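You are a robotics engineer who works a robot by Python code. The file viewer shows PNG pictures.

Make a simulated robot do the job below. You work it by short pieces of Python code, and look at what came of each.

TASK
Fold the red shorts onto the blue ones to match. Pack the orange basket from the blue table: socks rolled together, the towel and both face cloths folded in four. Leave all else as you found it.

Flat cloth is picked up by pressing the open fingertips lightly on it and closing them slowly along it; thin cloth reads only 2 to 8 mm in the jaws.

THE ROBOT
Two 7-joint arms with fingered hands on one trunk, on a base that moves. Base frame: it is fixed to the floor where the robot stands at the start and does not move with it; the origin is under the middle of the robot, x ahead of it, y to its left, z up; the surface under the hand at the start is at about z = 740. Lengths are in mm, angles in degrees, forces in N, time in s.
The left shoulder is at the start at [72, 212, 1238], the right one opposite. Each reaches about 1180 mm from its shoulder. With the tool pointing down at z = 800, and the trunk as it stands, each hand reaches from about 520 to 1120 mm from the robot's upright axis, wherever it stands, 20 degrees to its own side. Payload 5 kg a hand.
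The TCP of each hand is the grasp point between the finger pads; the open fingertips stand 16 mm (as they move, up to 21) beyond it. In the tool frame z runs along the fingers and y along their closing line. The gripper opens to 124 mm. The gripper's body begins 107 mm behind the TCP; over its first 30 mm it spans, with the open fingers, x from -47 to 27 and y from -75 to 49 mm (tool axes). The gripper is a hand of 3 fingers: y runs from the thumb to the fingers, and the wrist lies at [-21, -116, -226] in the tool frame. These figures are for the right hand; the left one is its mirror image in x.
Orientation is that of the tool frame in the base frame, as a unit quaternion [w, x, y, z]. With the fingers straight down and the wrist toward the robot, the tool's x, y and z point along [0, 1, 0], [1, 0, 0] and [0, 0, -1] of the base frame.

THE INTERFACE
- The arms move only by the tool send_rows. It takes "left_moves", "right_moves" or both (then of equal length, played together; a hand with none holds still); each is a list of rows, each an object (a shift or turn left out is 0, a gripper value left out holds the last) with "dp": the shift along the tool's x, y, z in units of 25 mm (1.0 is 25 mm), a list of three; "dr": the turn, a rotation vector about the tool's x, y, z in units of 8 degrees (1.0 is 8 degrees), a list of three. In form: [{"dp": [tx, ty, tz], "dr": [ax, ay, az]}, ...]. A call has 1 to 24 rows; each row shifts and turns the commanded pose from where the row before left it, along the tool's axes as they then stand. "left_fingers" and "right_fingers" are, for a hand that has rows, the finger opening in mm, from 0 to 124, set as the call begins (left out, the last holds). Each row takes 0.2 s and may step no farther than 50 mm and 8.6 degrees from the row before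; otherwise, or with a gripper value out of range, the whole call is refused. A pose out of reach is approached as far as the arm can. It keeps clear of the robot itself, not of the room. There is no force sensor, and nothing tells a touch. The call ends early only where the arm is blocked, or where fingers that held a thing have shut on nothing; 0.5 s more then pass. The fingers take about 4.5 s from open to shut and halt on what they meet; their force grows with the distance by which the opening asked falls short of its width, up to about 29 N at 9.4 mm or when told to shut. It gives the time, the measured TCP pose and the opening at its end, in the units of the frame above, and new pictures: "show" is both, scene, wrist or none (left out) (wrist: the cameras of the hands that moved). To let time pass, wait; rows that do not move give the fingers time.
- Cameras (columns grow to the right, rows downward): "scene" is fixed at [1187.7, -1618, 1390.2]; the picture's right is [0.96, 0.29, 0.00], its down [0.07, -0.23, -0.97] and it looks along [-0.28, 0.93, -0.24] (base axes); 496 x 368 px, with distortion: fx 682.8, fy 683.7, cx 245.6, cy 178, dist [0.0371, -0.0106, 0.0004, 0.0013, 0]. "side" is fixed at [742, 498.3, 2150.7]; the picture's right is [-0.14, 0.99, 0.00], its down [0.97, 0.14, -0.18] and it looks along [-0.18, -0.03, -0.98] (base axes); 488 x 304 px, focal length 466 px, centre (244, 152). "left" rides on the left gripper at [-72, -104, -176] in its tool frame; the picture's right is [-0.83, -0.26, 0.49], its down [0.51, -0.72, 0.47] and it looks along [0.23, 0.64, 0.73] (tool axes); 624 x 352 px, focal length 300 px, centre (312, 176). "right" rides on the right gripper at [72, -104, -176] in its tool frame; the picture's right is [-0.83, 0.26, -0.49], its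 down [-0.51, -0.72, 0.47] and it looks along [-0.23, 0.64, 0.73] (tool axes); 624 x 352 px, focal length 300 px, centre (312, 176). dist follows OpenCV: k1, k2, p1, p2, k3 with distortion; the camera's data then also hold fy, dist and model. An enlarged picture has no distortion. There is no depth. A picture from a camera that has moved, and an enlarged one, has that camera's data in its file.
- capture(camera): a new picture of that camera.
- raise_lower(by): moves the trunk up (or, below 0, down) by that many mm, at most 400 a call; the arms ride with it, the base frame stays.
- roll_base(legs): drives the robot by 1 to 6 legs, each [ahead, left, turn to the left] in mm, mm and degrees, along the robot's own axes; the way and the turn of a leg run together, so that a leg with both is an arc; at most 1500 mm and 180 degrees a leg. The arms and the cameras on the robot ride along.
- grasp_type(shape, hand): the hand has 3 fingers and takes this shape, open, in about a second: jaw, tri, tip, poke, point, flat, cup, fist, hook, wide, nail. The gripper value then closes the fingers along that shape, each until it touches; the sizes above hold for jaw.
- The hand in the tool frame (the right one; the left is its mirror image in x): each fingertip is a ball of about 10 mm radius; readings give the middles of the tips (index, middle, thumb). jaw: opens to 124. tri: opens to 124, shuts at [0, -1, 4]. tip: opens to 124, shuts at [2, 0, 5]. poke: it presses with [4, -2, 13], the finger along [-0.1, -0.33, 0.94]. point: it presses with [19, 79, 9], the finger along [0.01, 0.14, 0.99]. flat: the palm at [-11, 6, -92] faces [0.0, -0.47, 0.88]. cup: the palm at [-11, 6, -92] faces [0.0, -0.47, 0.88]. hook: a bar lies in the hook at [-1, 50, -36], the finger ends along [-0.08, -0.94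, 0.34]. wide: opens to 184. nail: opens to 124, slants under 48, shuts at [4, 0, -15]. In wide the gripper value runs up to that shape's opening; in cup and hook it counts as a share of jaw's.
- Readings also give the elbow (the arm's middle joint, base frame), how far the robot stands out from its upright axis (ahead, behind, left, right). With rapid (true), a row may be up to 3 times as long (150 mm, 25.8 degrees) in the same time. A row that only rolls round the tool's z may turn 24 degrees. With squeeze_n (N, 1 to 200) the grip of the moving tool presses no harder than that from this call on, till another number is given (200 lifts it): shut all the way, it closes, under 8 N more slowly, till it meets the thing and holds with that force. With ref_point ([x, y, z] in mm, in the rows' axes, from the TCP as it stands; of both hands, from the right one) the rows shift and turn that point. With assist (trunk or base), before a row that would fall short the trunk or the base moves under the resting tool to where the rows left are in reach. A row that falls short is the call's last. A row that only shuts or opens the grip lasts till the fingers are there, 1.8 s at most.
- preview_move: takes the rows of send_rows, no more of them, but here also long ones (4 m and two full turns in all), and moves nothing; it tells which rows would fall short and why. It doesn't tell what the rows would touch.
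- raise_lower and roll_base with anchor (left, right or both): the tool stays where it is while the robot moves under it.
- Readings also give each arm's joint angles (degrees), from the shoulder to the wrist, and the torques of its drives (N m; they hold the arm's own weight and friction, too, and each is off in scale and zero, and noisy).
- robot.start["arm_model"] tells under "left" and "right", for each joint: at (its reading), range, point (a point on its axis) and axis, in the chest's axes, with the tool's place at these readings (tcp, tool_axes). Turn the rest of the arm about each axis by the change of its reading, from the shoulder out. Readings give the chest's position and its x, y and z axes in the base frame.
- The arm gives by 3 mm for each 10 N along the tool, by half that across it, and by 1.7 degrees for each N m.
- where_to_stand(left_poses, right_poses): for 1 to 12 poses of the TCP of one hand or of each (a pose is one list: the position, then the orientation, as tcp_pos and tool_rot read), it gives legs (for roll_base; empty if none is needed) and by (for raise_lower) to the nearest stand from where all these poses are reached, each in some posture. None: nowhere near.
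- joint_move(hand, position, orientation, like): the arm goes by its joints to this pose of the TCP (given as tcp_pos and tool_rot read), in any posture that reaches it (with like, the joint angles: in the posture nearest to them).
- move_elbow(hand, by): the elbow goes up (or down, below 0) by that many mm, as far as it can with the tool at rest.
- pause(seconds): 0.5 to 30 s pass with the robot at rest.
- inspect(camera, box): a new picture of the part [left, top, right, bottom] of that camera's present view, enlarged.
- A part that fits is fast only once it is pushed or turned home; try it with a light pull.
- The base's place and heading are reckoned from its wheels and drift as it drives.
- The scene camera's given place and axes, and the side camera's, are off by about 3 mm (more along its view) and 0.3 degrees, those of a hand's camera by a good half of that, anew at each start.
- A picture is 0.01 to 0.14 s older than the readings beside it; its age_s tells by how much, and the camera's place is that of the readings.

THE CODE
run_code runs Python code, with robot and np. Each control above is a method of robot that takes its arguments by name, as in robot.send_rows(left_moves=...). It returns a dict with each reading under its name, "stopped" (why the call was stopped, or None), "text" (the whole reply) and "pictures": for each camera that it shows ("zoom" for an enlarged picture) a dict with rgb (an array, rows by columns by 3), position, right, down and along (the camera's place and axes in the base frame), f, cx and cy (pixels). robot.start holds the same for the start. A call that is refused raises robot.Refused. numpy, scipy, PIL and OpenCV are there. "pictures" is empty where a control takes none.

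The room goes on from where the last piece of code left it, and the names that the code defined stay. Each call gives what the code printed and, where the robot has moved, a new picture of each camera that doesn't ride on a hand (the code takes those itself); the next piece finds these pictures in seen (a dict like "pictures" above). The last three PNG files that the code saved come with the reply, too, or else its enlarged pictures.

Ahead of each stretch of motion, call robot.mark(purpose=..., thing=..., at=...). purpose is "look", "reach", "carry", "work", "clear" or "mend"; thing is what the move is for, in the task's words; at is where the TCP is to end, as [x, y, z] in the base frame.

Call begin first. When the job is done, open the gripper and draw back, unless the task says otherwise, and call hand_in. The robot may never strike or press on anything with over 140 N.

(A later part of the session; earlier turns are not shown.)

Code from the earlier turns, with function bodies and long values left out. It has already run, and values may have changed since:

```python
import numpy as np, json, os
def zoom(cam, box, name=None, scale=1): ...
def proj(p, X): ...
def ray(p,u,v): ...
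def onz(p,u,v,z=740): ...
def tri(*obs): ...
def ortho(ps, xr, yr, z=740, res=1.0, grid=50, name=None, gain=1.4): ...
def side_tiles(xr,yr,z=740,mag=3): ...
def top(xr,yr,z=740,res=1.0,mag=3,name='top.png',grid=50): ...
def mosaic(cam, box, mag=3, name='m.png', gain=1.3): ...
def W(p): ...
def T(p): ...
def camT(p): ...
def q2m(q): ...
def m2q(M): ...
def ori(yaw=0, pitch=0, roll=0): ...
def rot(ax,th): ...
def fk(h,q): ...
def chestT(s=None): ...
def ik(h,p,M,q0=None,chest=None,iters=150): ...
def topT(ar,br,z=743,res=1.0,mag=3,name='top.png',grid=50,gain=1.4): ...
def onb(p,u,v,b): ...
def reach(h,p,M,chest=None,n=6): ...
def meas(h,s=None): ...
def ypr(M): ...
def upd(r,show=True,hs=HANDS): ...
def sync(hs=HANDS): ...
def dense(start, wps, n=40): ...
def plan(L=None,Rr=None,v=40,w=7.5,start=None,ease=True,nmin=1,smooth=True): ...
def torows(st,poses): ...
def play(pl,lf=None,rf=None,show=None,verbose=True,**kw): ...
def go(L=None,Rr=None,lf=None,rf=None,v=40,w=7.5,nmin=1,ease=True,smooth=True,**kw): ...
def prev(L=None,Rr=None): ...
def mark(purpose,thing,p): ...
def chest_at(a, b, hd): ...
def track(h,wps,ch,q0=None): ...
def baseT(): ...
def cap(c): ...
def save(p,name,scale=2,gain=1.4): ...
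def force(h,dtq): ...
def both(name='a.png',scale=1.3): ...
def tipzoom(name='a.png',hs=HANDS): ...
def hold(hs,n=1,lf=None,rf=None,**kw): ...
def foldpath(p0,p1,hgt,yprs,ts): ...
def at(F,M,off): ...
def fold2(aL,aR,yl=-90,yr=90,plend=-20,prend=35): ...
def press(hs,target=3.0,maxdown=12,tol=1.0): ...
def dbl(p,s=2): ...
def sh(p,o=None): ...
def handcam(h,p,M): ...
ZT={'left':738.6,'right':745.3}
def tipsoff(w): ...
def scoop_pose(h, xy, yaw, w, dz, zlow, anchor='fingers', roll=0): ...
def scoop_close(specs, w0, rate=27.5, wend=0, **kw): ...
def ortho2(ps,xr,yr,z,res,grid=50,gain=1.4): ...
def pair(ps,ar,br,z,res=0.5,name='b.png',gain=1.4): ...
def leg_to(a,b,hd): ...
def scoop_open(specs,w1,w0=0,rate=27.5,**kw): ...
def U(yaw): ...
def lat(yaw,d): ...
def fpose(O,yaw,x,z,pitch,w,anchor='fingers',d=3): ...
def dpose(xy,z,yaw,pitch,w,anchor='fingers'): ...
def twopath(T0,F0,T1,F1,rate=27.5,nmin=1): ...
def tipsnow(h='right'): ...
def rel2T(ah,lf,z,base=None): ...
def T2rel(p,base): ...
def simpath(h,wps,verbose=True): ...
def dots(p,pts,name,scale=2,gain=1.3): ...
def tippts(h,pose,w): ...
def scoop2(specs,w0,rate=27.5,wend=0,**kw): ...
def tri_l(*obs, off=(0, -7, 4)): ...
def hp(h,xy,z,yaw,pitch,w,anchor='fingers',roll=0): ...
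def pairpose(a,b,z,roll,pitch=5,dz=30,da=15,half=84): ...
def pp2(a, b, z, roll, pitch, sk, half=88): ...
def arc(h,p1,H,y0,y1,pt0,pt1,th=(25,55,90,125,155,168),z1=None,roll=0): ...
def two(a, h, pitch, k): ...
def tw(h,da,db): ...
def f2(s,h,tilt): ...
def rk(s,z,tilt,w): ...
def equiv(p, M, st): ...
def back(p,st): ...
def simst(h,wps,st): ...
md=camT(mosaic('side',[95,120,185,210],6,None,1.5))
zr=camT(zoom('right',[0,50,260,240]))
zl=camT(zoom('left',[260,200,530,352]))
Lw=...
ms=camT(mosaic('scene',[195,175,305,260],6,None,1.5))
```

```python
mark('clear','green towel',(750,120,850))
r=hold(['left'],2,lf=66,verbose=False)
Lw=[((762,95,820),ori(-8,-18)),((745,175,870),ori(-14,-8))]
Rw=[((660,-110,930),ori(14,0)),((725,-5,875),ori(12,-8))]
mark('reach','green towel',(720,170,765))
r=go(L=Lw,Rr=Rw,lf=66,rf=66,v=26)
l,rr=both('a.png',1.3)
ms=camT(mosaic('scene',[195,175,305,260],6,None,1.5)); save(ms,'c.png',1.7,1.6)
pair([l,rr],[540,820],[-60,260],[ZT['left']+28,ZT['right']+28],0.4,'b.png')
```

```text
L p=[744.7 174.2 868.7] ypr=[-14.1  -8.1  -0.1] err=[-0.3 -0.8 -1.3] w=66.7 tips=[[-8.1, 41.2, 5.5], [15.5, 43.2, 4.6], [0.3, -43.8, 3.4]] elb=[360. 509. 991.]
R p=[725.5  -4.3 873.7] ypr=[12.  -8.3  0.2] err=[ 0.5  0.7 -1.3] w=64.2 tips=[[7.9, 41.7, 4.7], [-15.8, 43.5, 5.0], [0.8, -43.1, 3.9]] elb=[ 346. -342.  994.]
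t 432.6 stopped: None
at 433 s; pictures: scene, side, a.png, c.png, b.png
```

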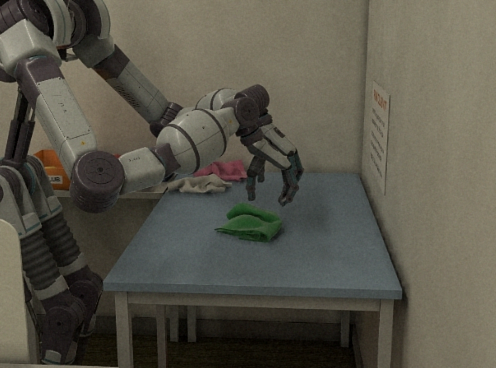

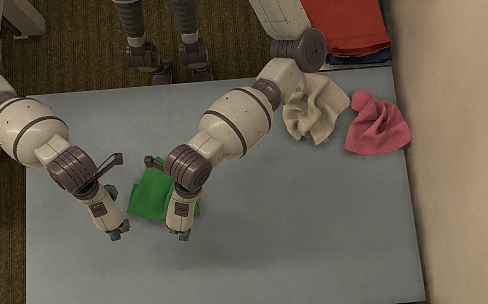

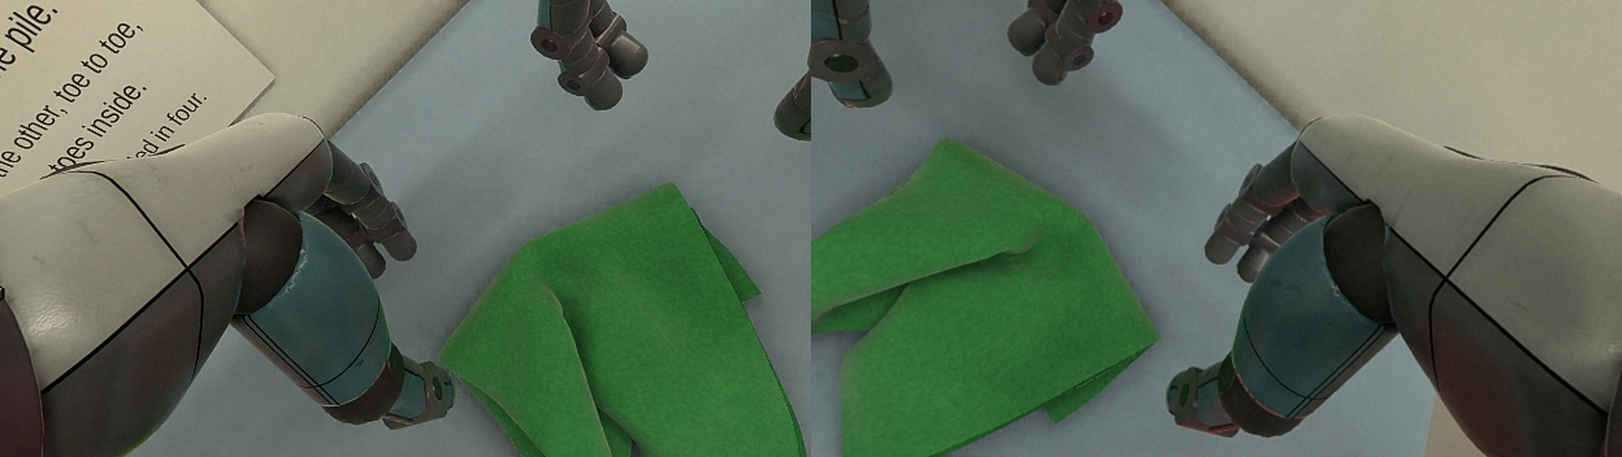

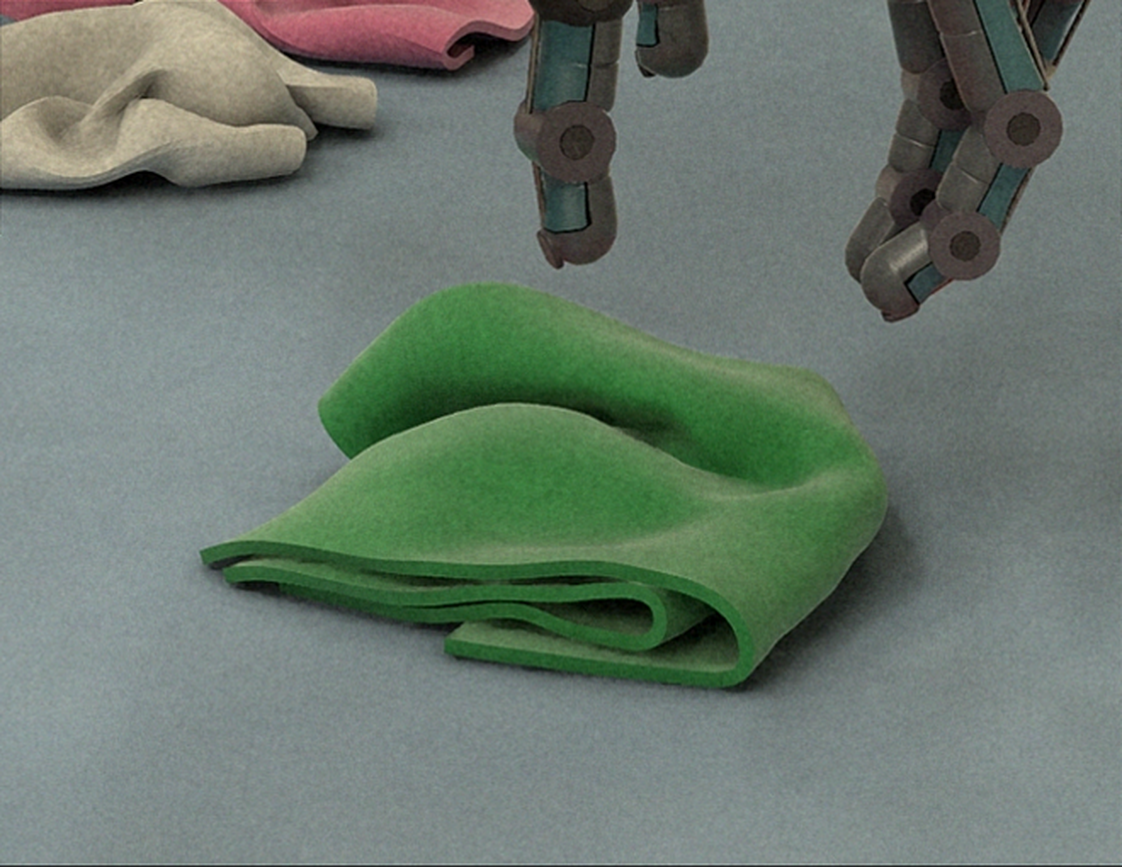

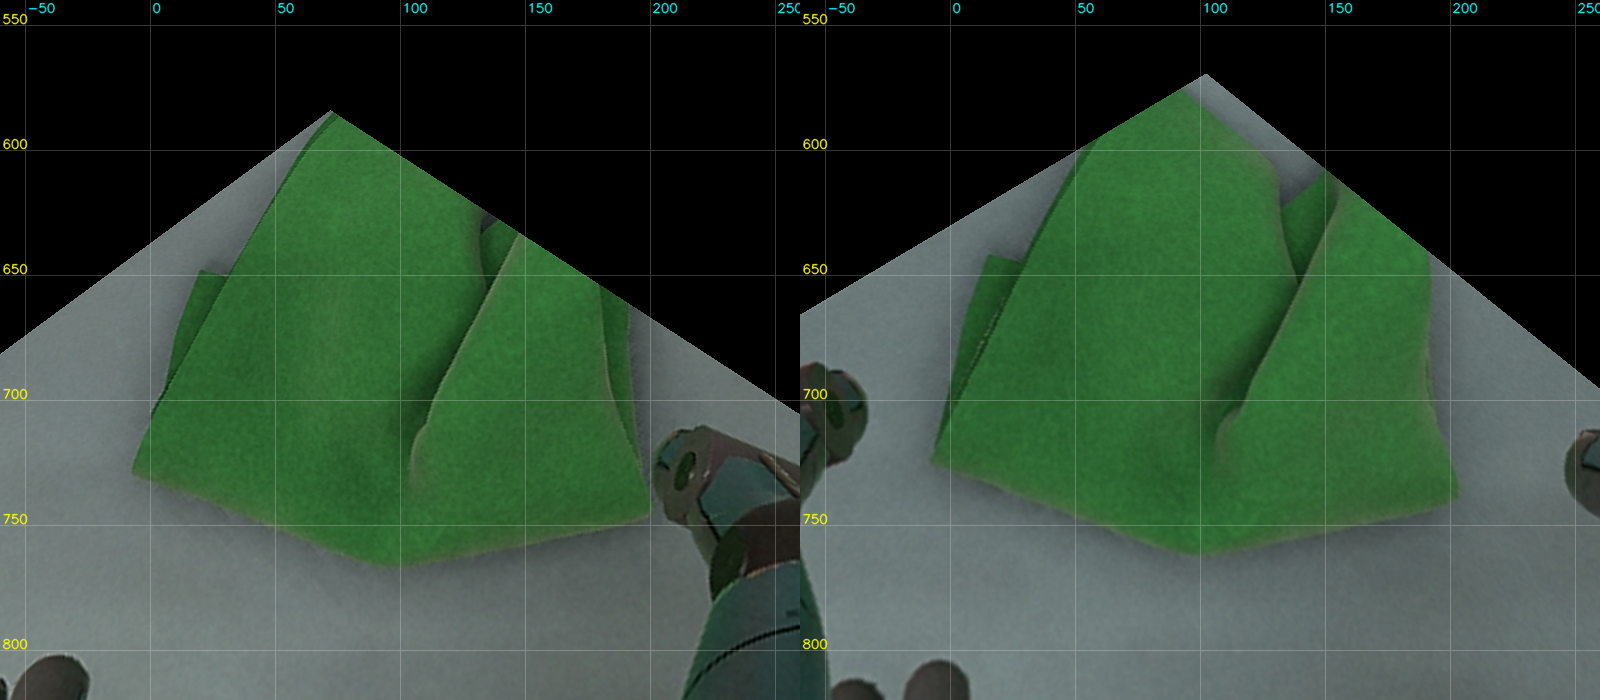

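```python
Lw=[((545,235,880),ori(-28,5))]; Rw=[((520,-10,880),ori(25,5))]
mark('mend','green towel',(590,170,770))
r=go(L=Lw,Rr=Rw,lf=45,rf=45,v=34)
l,rr=both('a.png',1.3)
ps,raw=topT([520,800],[-50,260],z=768,res=0.3,mag=6,name='b.png')
zl=camT(zoom('left',[330,90,590,290])); zr=camT(zoom('right',[34,90,294,290]))
save({'rgb':np.hstack([zl['rgb'],zr['rgb']])},'c.png',1.3,1.3)
```

```text
L p=[545.7 234.3 879.5] ypr=[-27.6   5.1  -0. ] err=[ 0.7 -0.7 -0.5] w=45.3 tips=[[-8.5, 31.5, 5.0], [15.6, 31.3, 5.0], [0.1, -32.5, 3.9]] elb=[ 175.  670. 1037.]
R p=[521.4  -9.1 879.2] ypr=[24.8  4.8  0.3] err=[ 1.4  0.9 -0.8] w=46.5 tips=[[9.2, 32.0, 4.7], [-15.8, 32.6, 3.7], [0.0, -34.8, 2.4]] elb=[ 179. -455. 1006.]
t 434.7 stopped: None
at 435 s; pictures: scene, side, a.png, b.png, c.png
```

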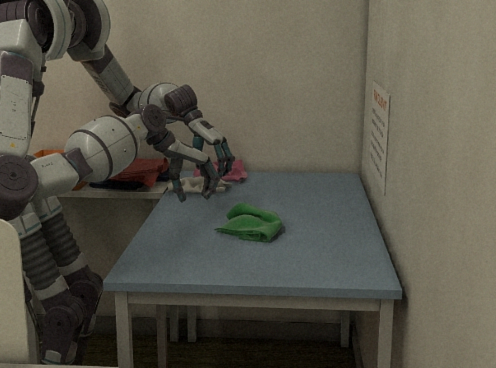

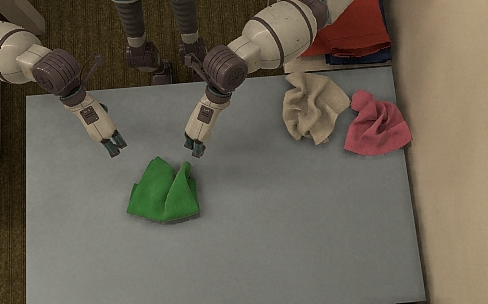

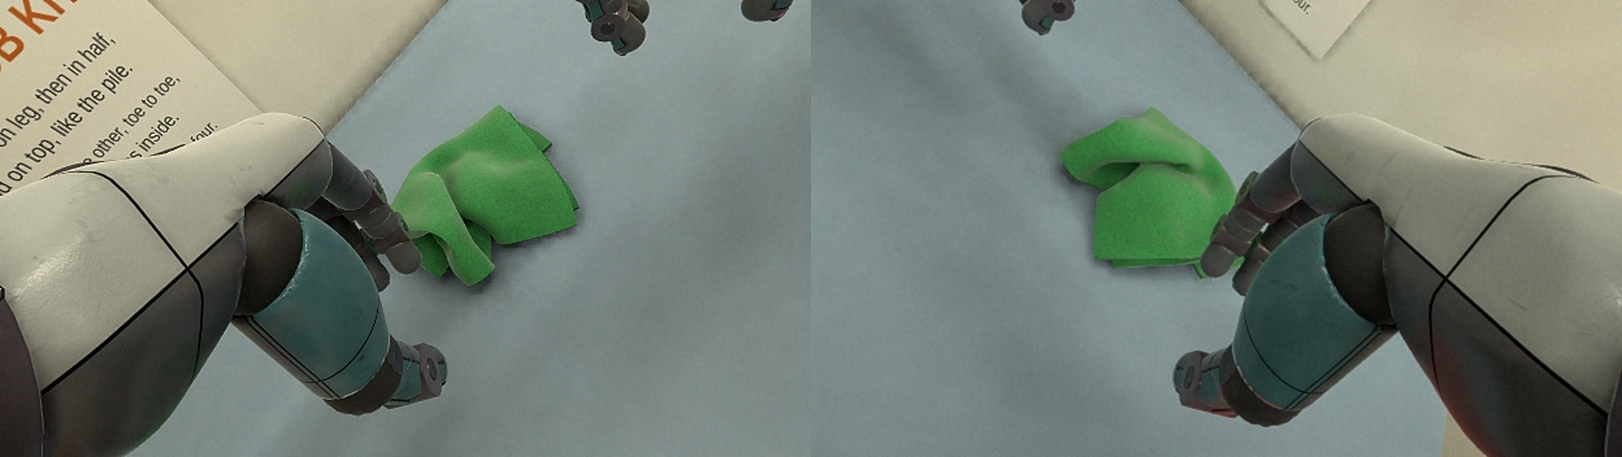

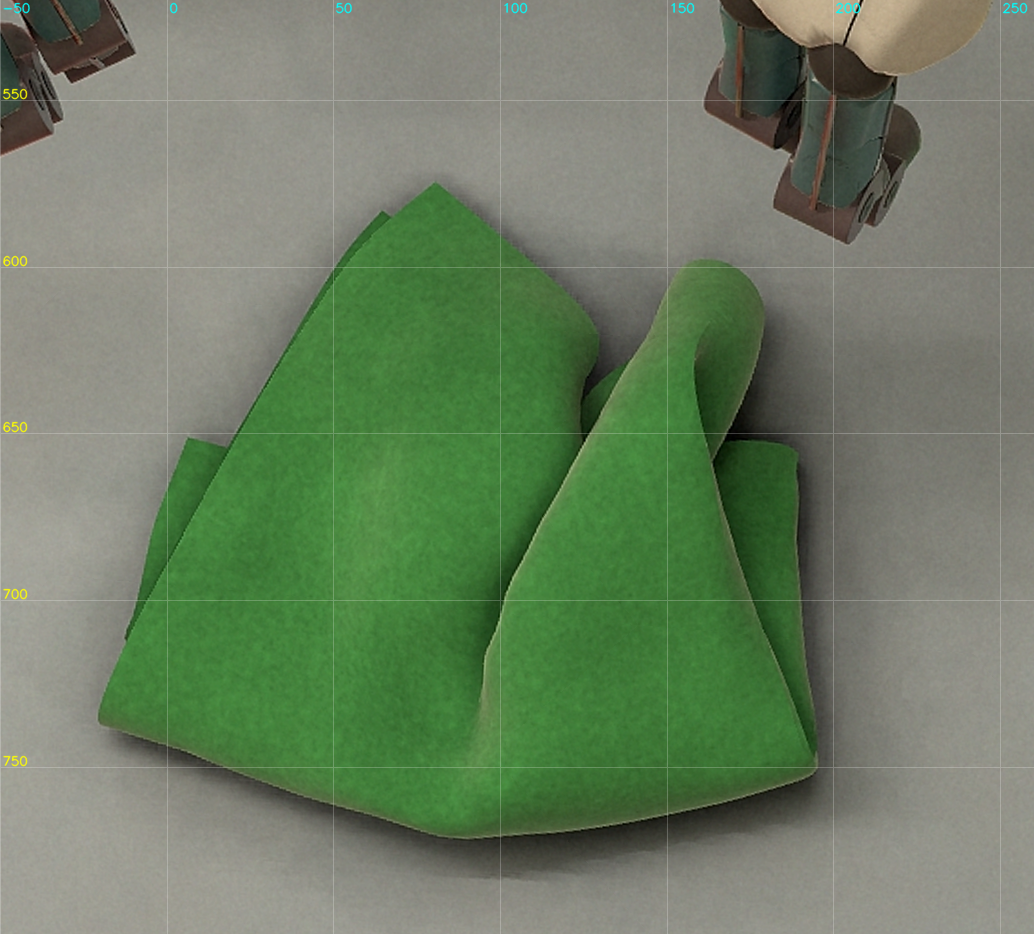

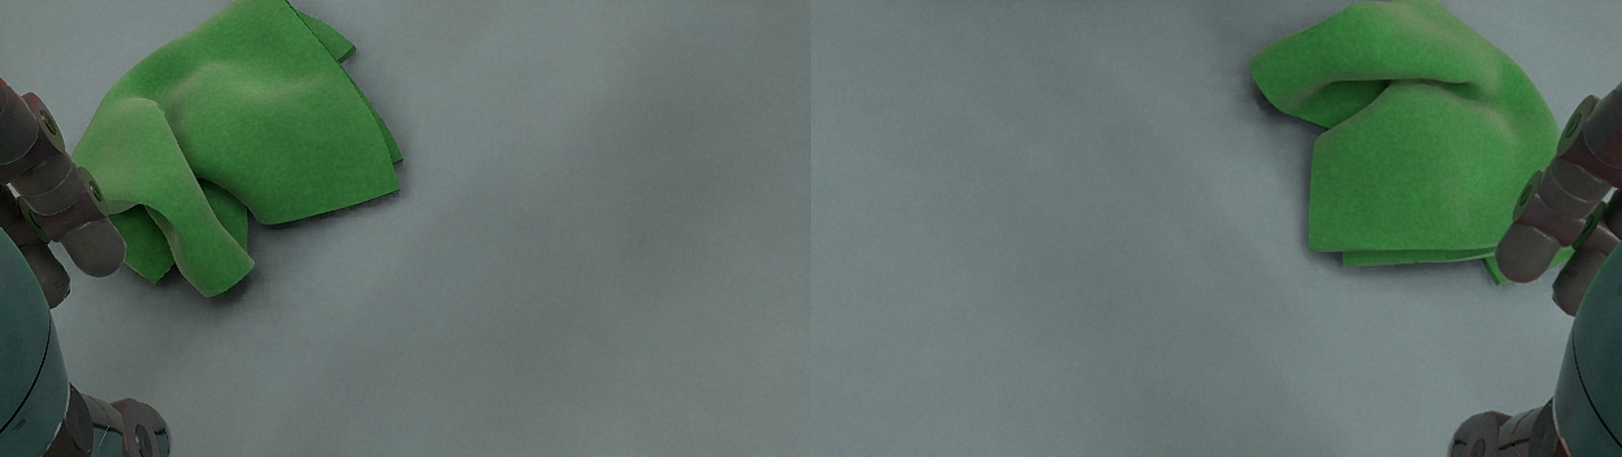

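```python
zl=camT(zoom('left',[290,110,420,240])); save(zl,'a.png',2,1.5)
zr=camT(zoom('right',[170,70,300,170])); save(zr,'b.png',2,1.5)
ms=camT(mosaic('scene',[210,195,270,235],6,None,1.5)); save(ms,'c.png',3,1.7)
```

```text
at 435 s; pictures: a.png, b.png, c.png
```

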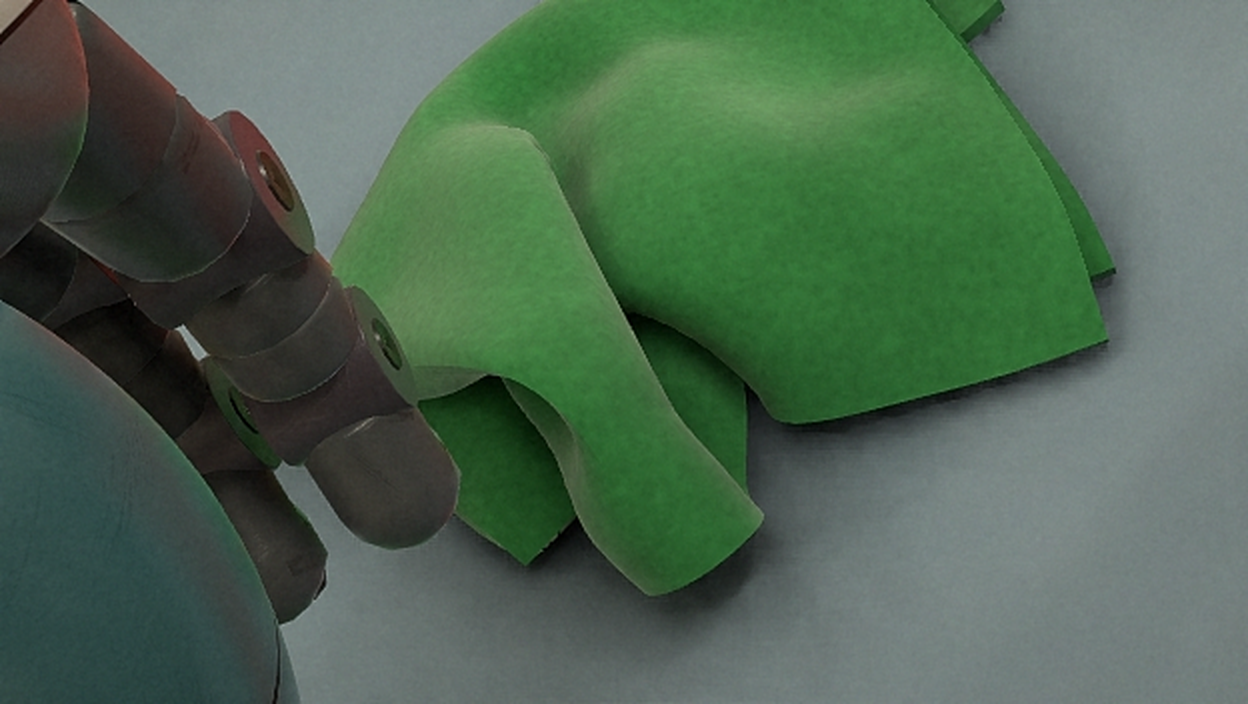

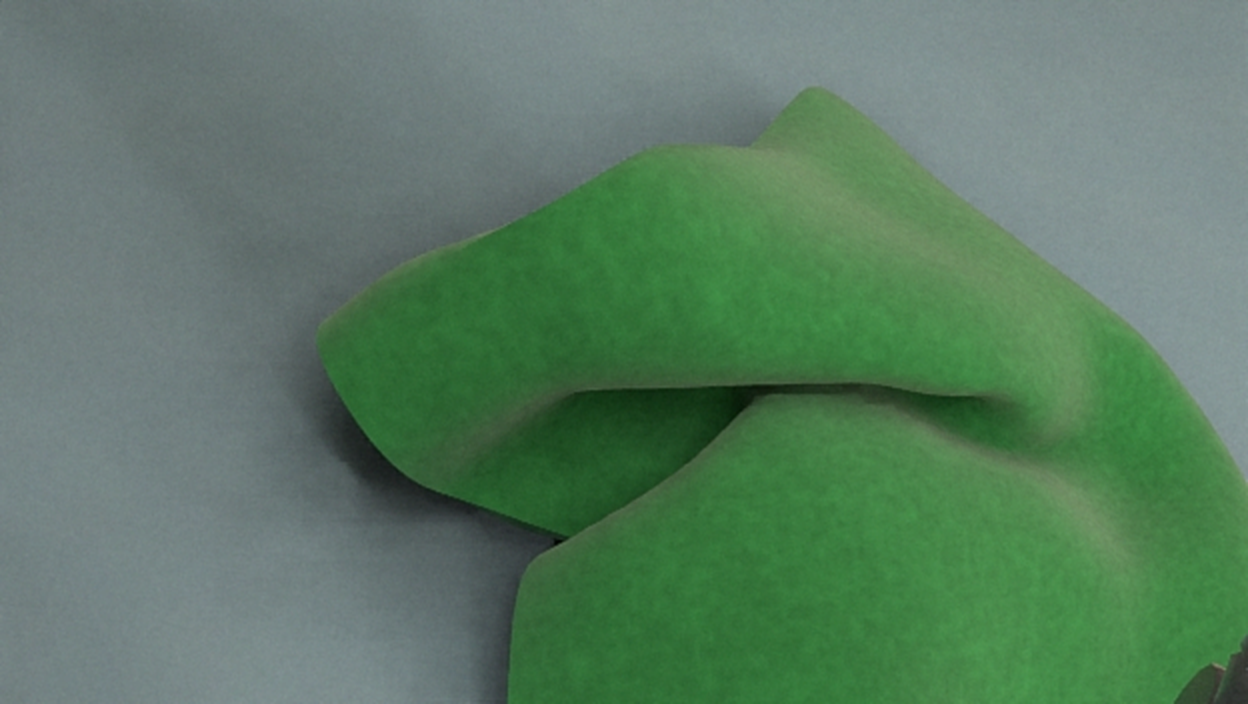

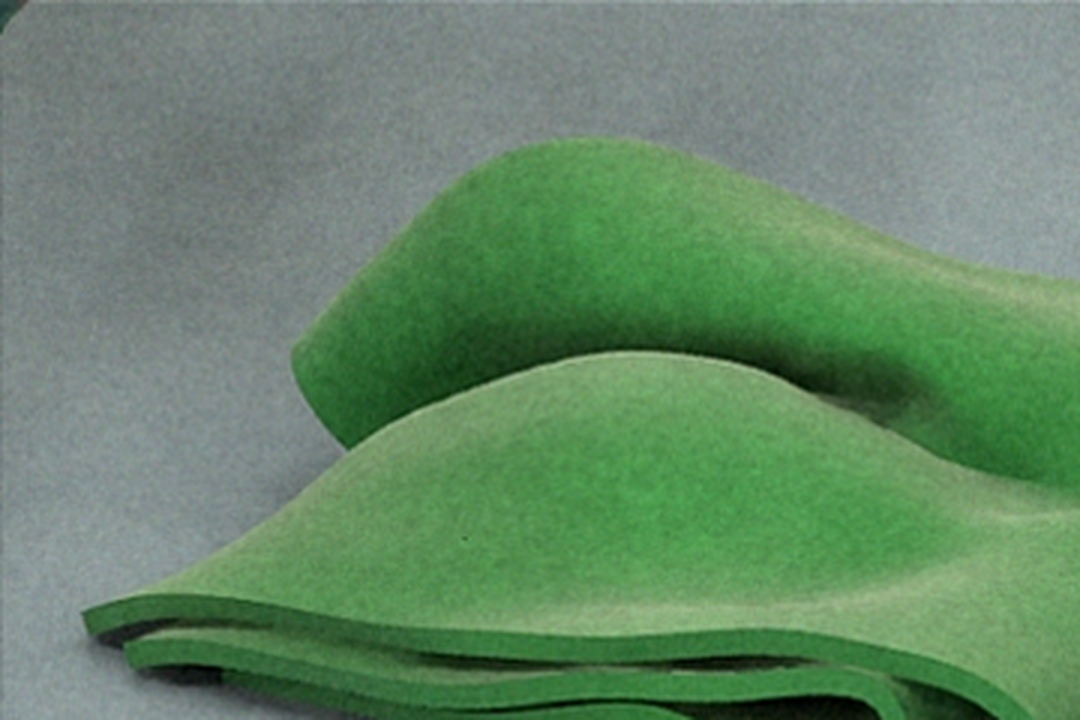

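```python
print(tri((ms,292/3,355/3),(zl,690/2,585/2)), onz(ms,600/3,138/3,810), onz(ms,292/3,355/3,772))
M=ori(-102,0,42); gp=np.array([614,174,ZT['left']+31])
pre=(gp-55*M[:,2],M)
o=simpath('left',[pre,(gp,M)])
mark('mend','green towel',gp)
r=go(L=[pre],lf=37,v=30)
zl=camT(zoom('left',[230,150,542,326]))
dots(zl,tippts('left',(gp,M),37),'b.png',2,1.4)
ms=camT(mosaic('scene',[185,175,285,245],6,None,1.5)); save(ms,'c.png',1.8,1.7)
```

```text
(array([595.5, 180.5, 763.4]), [1.5977064141997306, 1.5977064141998736]) [649.4 154.7 810. ] [597.2 149.7 772. ]
left maxerr 0 elbow max b 699 min z 1043 end elbow [ 289.  674. 1096.] q [ 51.  55. -77. 114.  44. -20. -50.]
L p=[578.4 181.4 809.6] ypr=[-101.6   -0.1   42.1] err=[ 0.4 -0.2 -0.9] w=35.0 tips=[[-7.6, 27.8, 5.4], [16.0, 28.3, 4.6], [-0.2, -29.9, 4.3]] elb=[ 263.  695. 1112.]
t 437.6 stopped: None
at 438 s; pictures: scene, side, b.png, c.png
```

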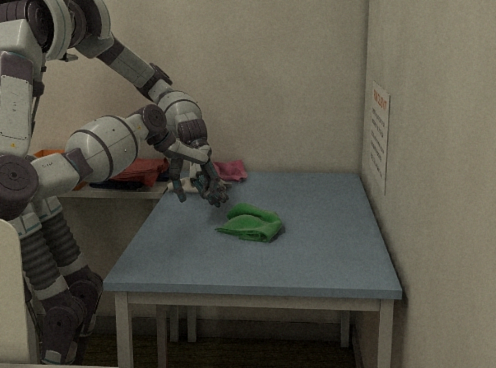

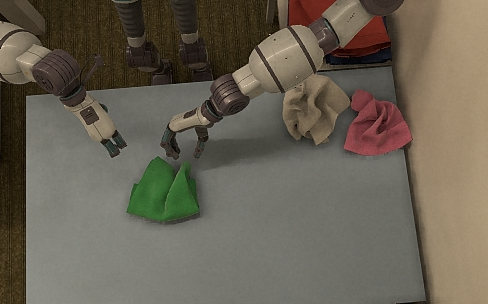

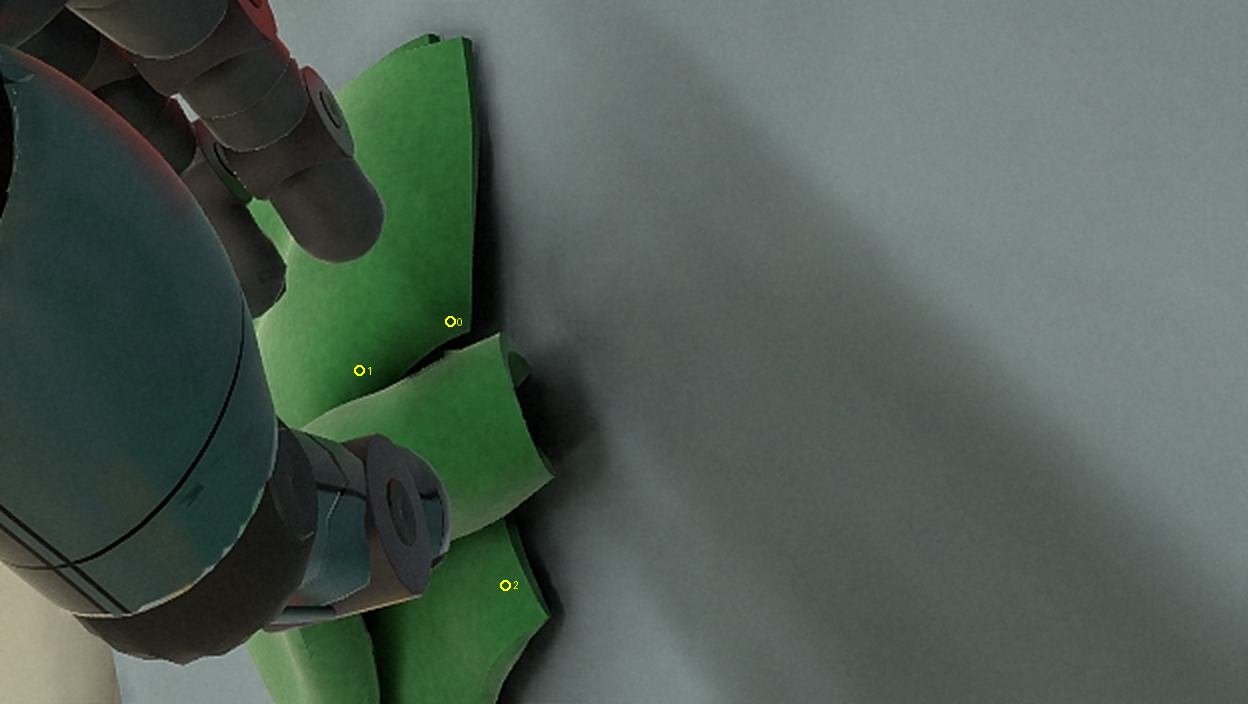

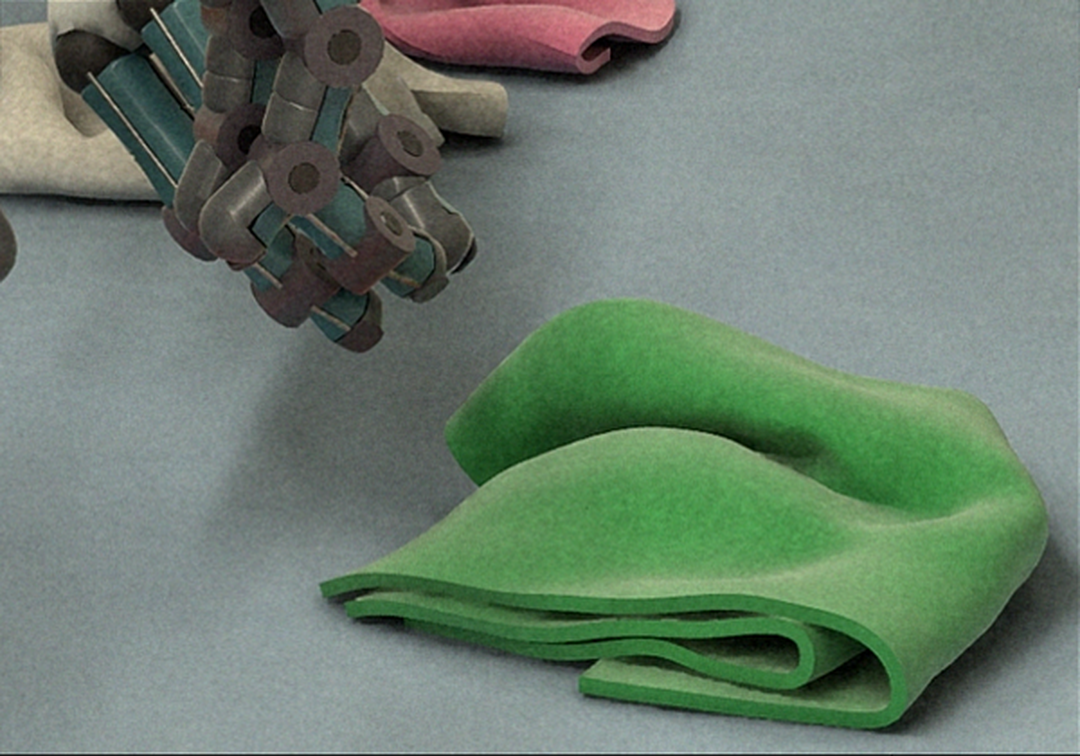

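```python
gp=np.array([613,176,ZT['left']+31])
r=go(L=[(gp,M)],v=22)
r=hold(['left'],1,lf=0)
Lw=[((630,190,ZT['left']+100),ori(-92,0,30)),((700,195,ZT['left']+175),ori(-65,0,5)),((780,185,ZT['left']+205),ori(-40,0,-20))]
o=simpath('left',Lw)
zl=camT(zoom('left',[230,150,542,326],'a.png',2))
```

```text
L p=[613.2 175.6 768.6] ypr=[-102.1   -0.1   41.9] err=[ 0.2 -0.4 -1. ] w=35.0 tips=[[-7.6, 27.8, 5.4], [16.0, 28.3, 4.6], [-0.2, -29.9, 4.3]] elb=[ 290.  674. 1099.]
t 438.8 stopped: None
L p=[613.  175.6 768.7] ypr=[-102.1   -0.1   41.9] err=[ 0.  -0.4 -0.9] w=0.0 tips=[[-5.4, 10.8, 6.2], [16.1, 7.8, 4.7], [1.6, -10.9, 4.7]] elb=[ 290.  674. 1099.]
t 441.0 stopped: None
left maxerr 0 elbow max b 681 min z 1107 end elbow [ 406.  608. 1126.] q [ 68.  43. -58.  94.  81. -57.   5.]
at 441 s; pictures: scene, side, a.png
```

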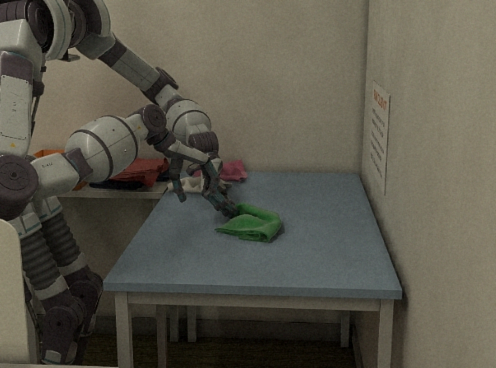

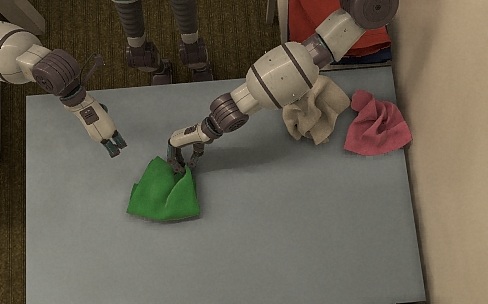

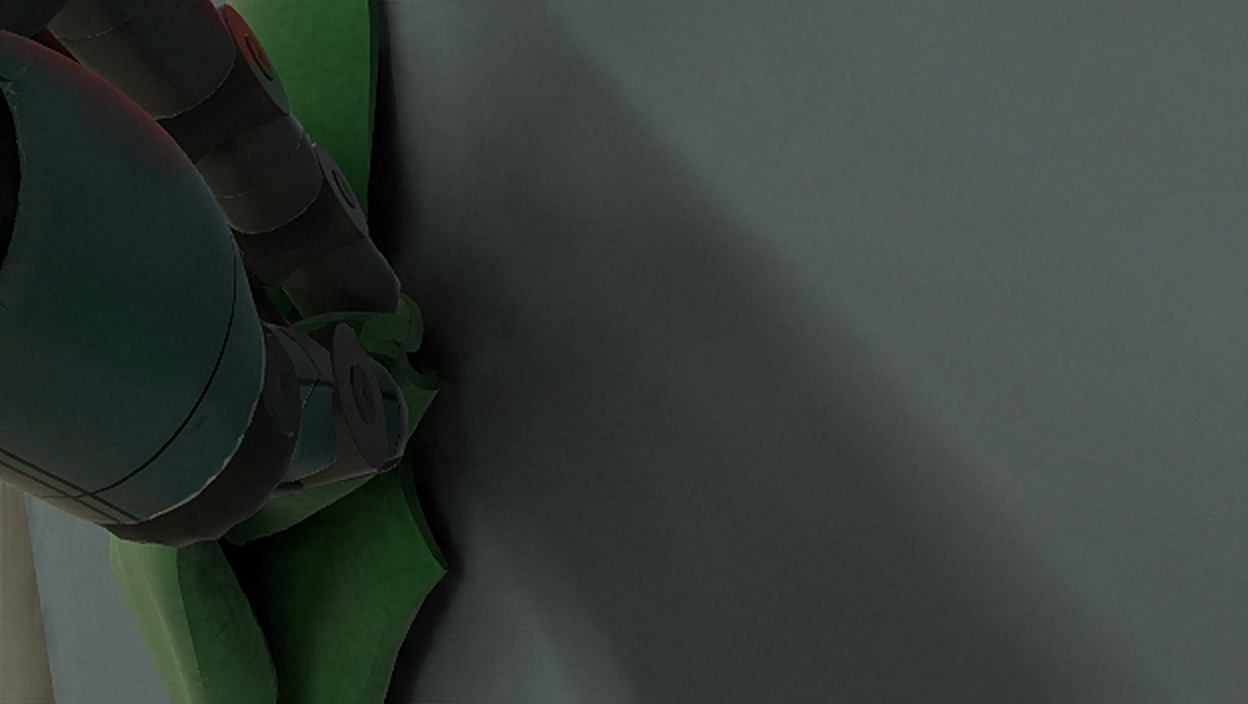

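```python
mark('mend','green towel',Lw[1][0])
r=go(L=Lw[:2],v=24)
l,rr=both('a.png',1.3)
ms=camT(mosaic('scene',[195,140,305,255],6,None,1.5)); save(ms,'c.png',1.5,1.7)
ps,raw=topT([520,850],[-60,280],z=768,res=0.4,mag=5,name='b.png')
```

```text
L p=[699.8 193.8 912.5] ypr=[-64.8  -0.2   4.9] err=[-0.2 -1.2 -1.1] w=0.0 tips=[[-4.9, 10.9, 5.3], [14.9, 8.3, 5.5], [1.6, -10.9, 4.7]] elb=[ 374.  643. 1137.]
t 443.3 stopped: None
at 443 s; pictures: scene, side, a.png, c.png, b.png
```

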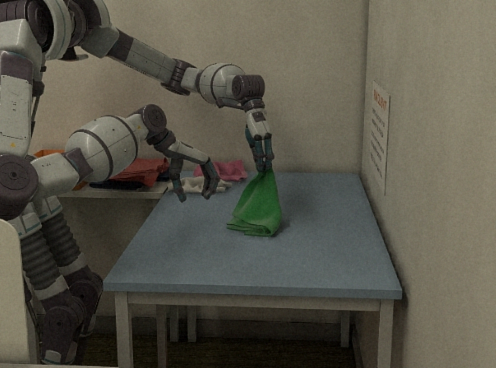

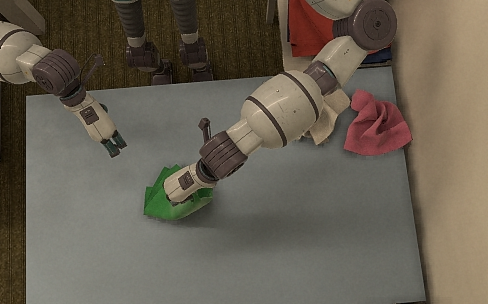

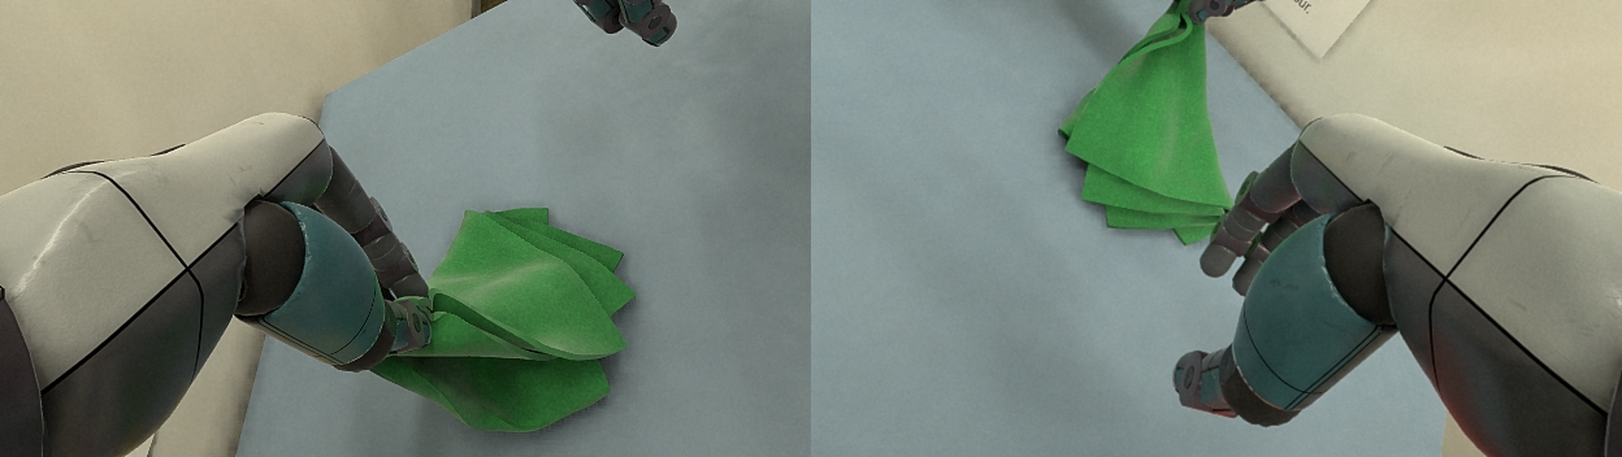

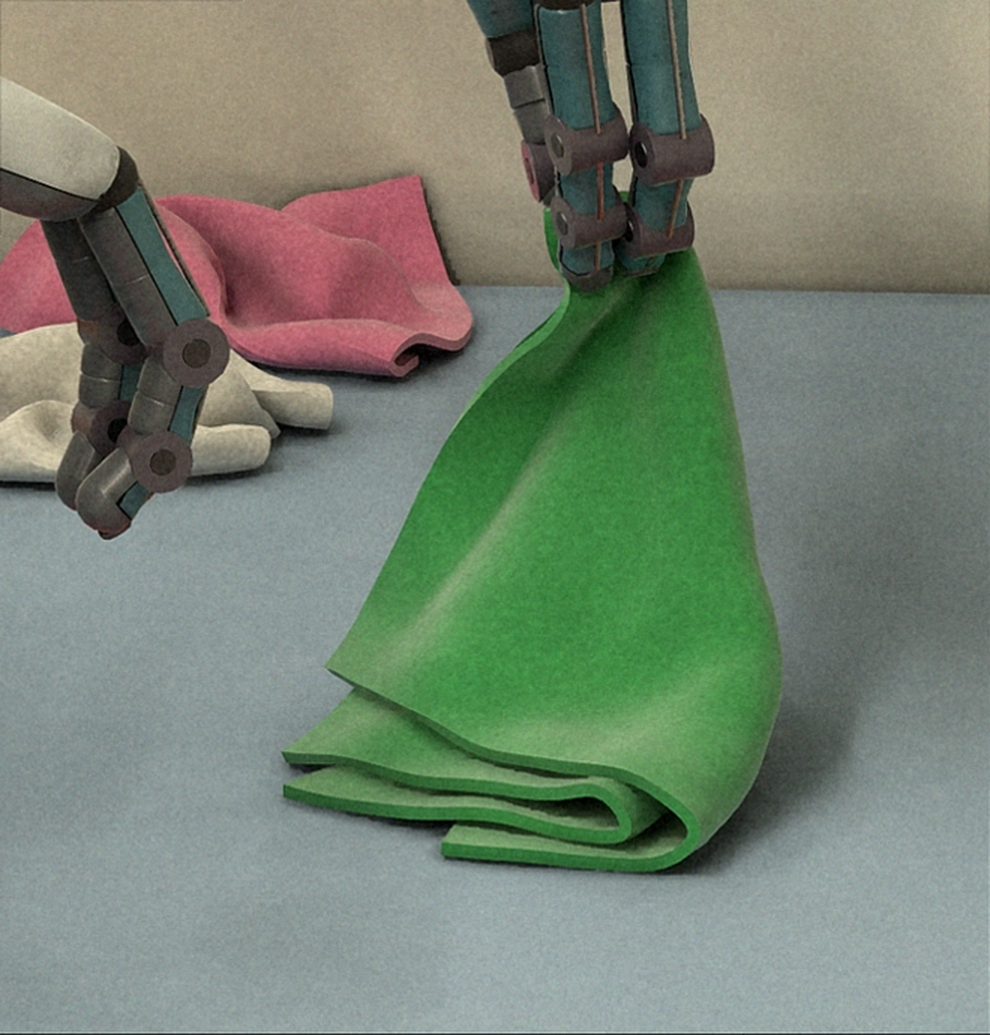

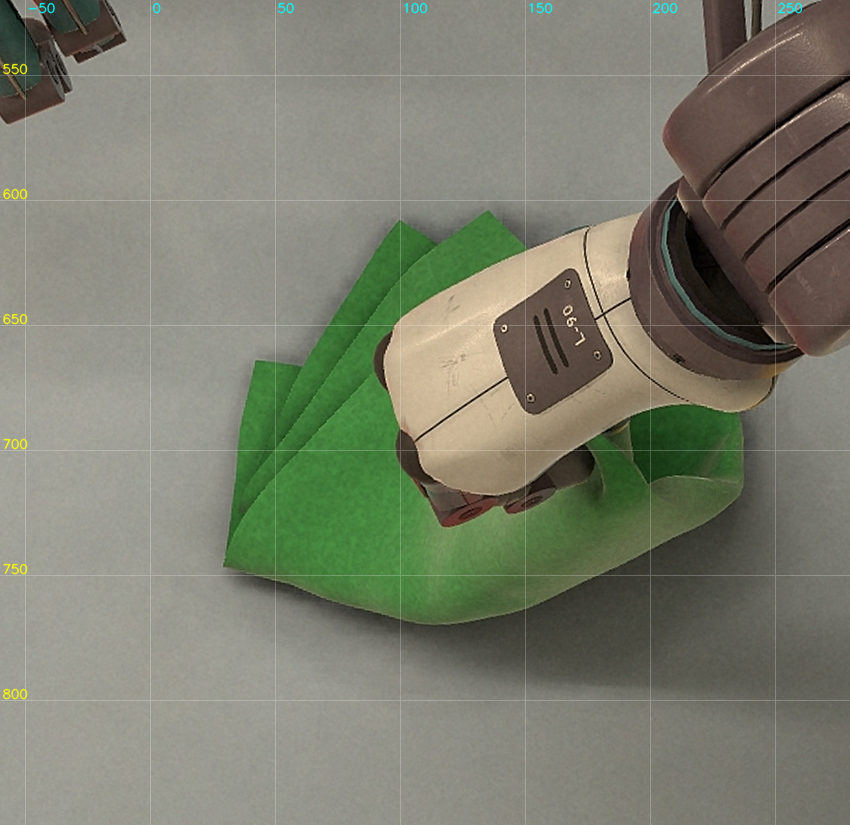

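```python
Lw=[((770,205,ZT['left']+180),ori(-48,0,-10)),((835,215,ZT['left']+160),ori(-35,-5,-20))]
Rw=[((530,50,880),ori(25,5)),((545,120,875),ori(25,5))]
mark('mend','green towel',Lw[-1][0])
r=go(L=Lw,Rr=Rw,v=24)
l,rr=both('a.png',1.3)
ms=camT(mosaic('scene',[195,140,325,255],6,None,1.5)); save(ms,'c.png',1.4,1.7)
ps,raw=topT([520,880],[-40,320],z=755,res=0.4,mag=5,name='b.png')
```

```text
L p=[835.3 214.5 898.2] ypr=[-35.   -4.9 -20.1] err=[ 0.3 -0.5 -0.4] w=0.0 tips=[[-5.3, 10.5, 4.8], [14.9, 8.3, 5.5], [2.7, -11.5, 4.3]] elb=[ 431.  577. 1122.]
R p=[545.7 121.1 874.6] ypr=[24.9  4.8  0.2] err=[ 0.7  1.1 -0.4] w=46.5 tips=[[9.2, 32.0, 4.7], [-15.8, 32.6, 3.7], [0.0, -34.8, 2.4]] elb=[ 246. -325.  932.]
t 445.5 stopped: None
at 446 s; pictures: scene, side, a.png, c.png, b.png
```

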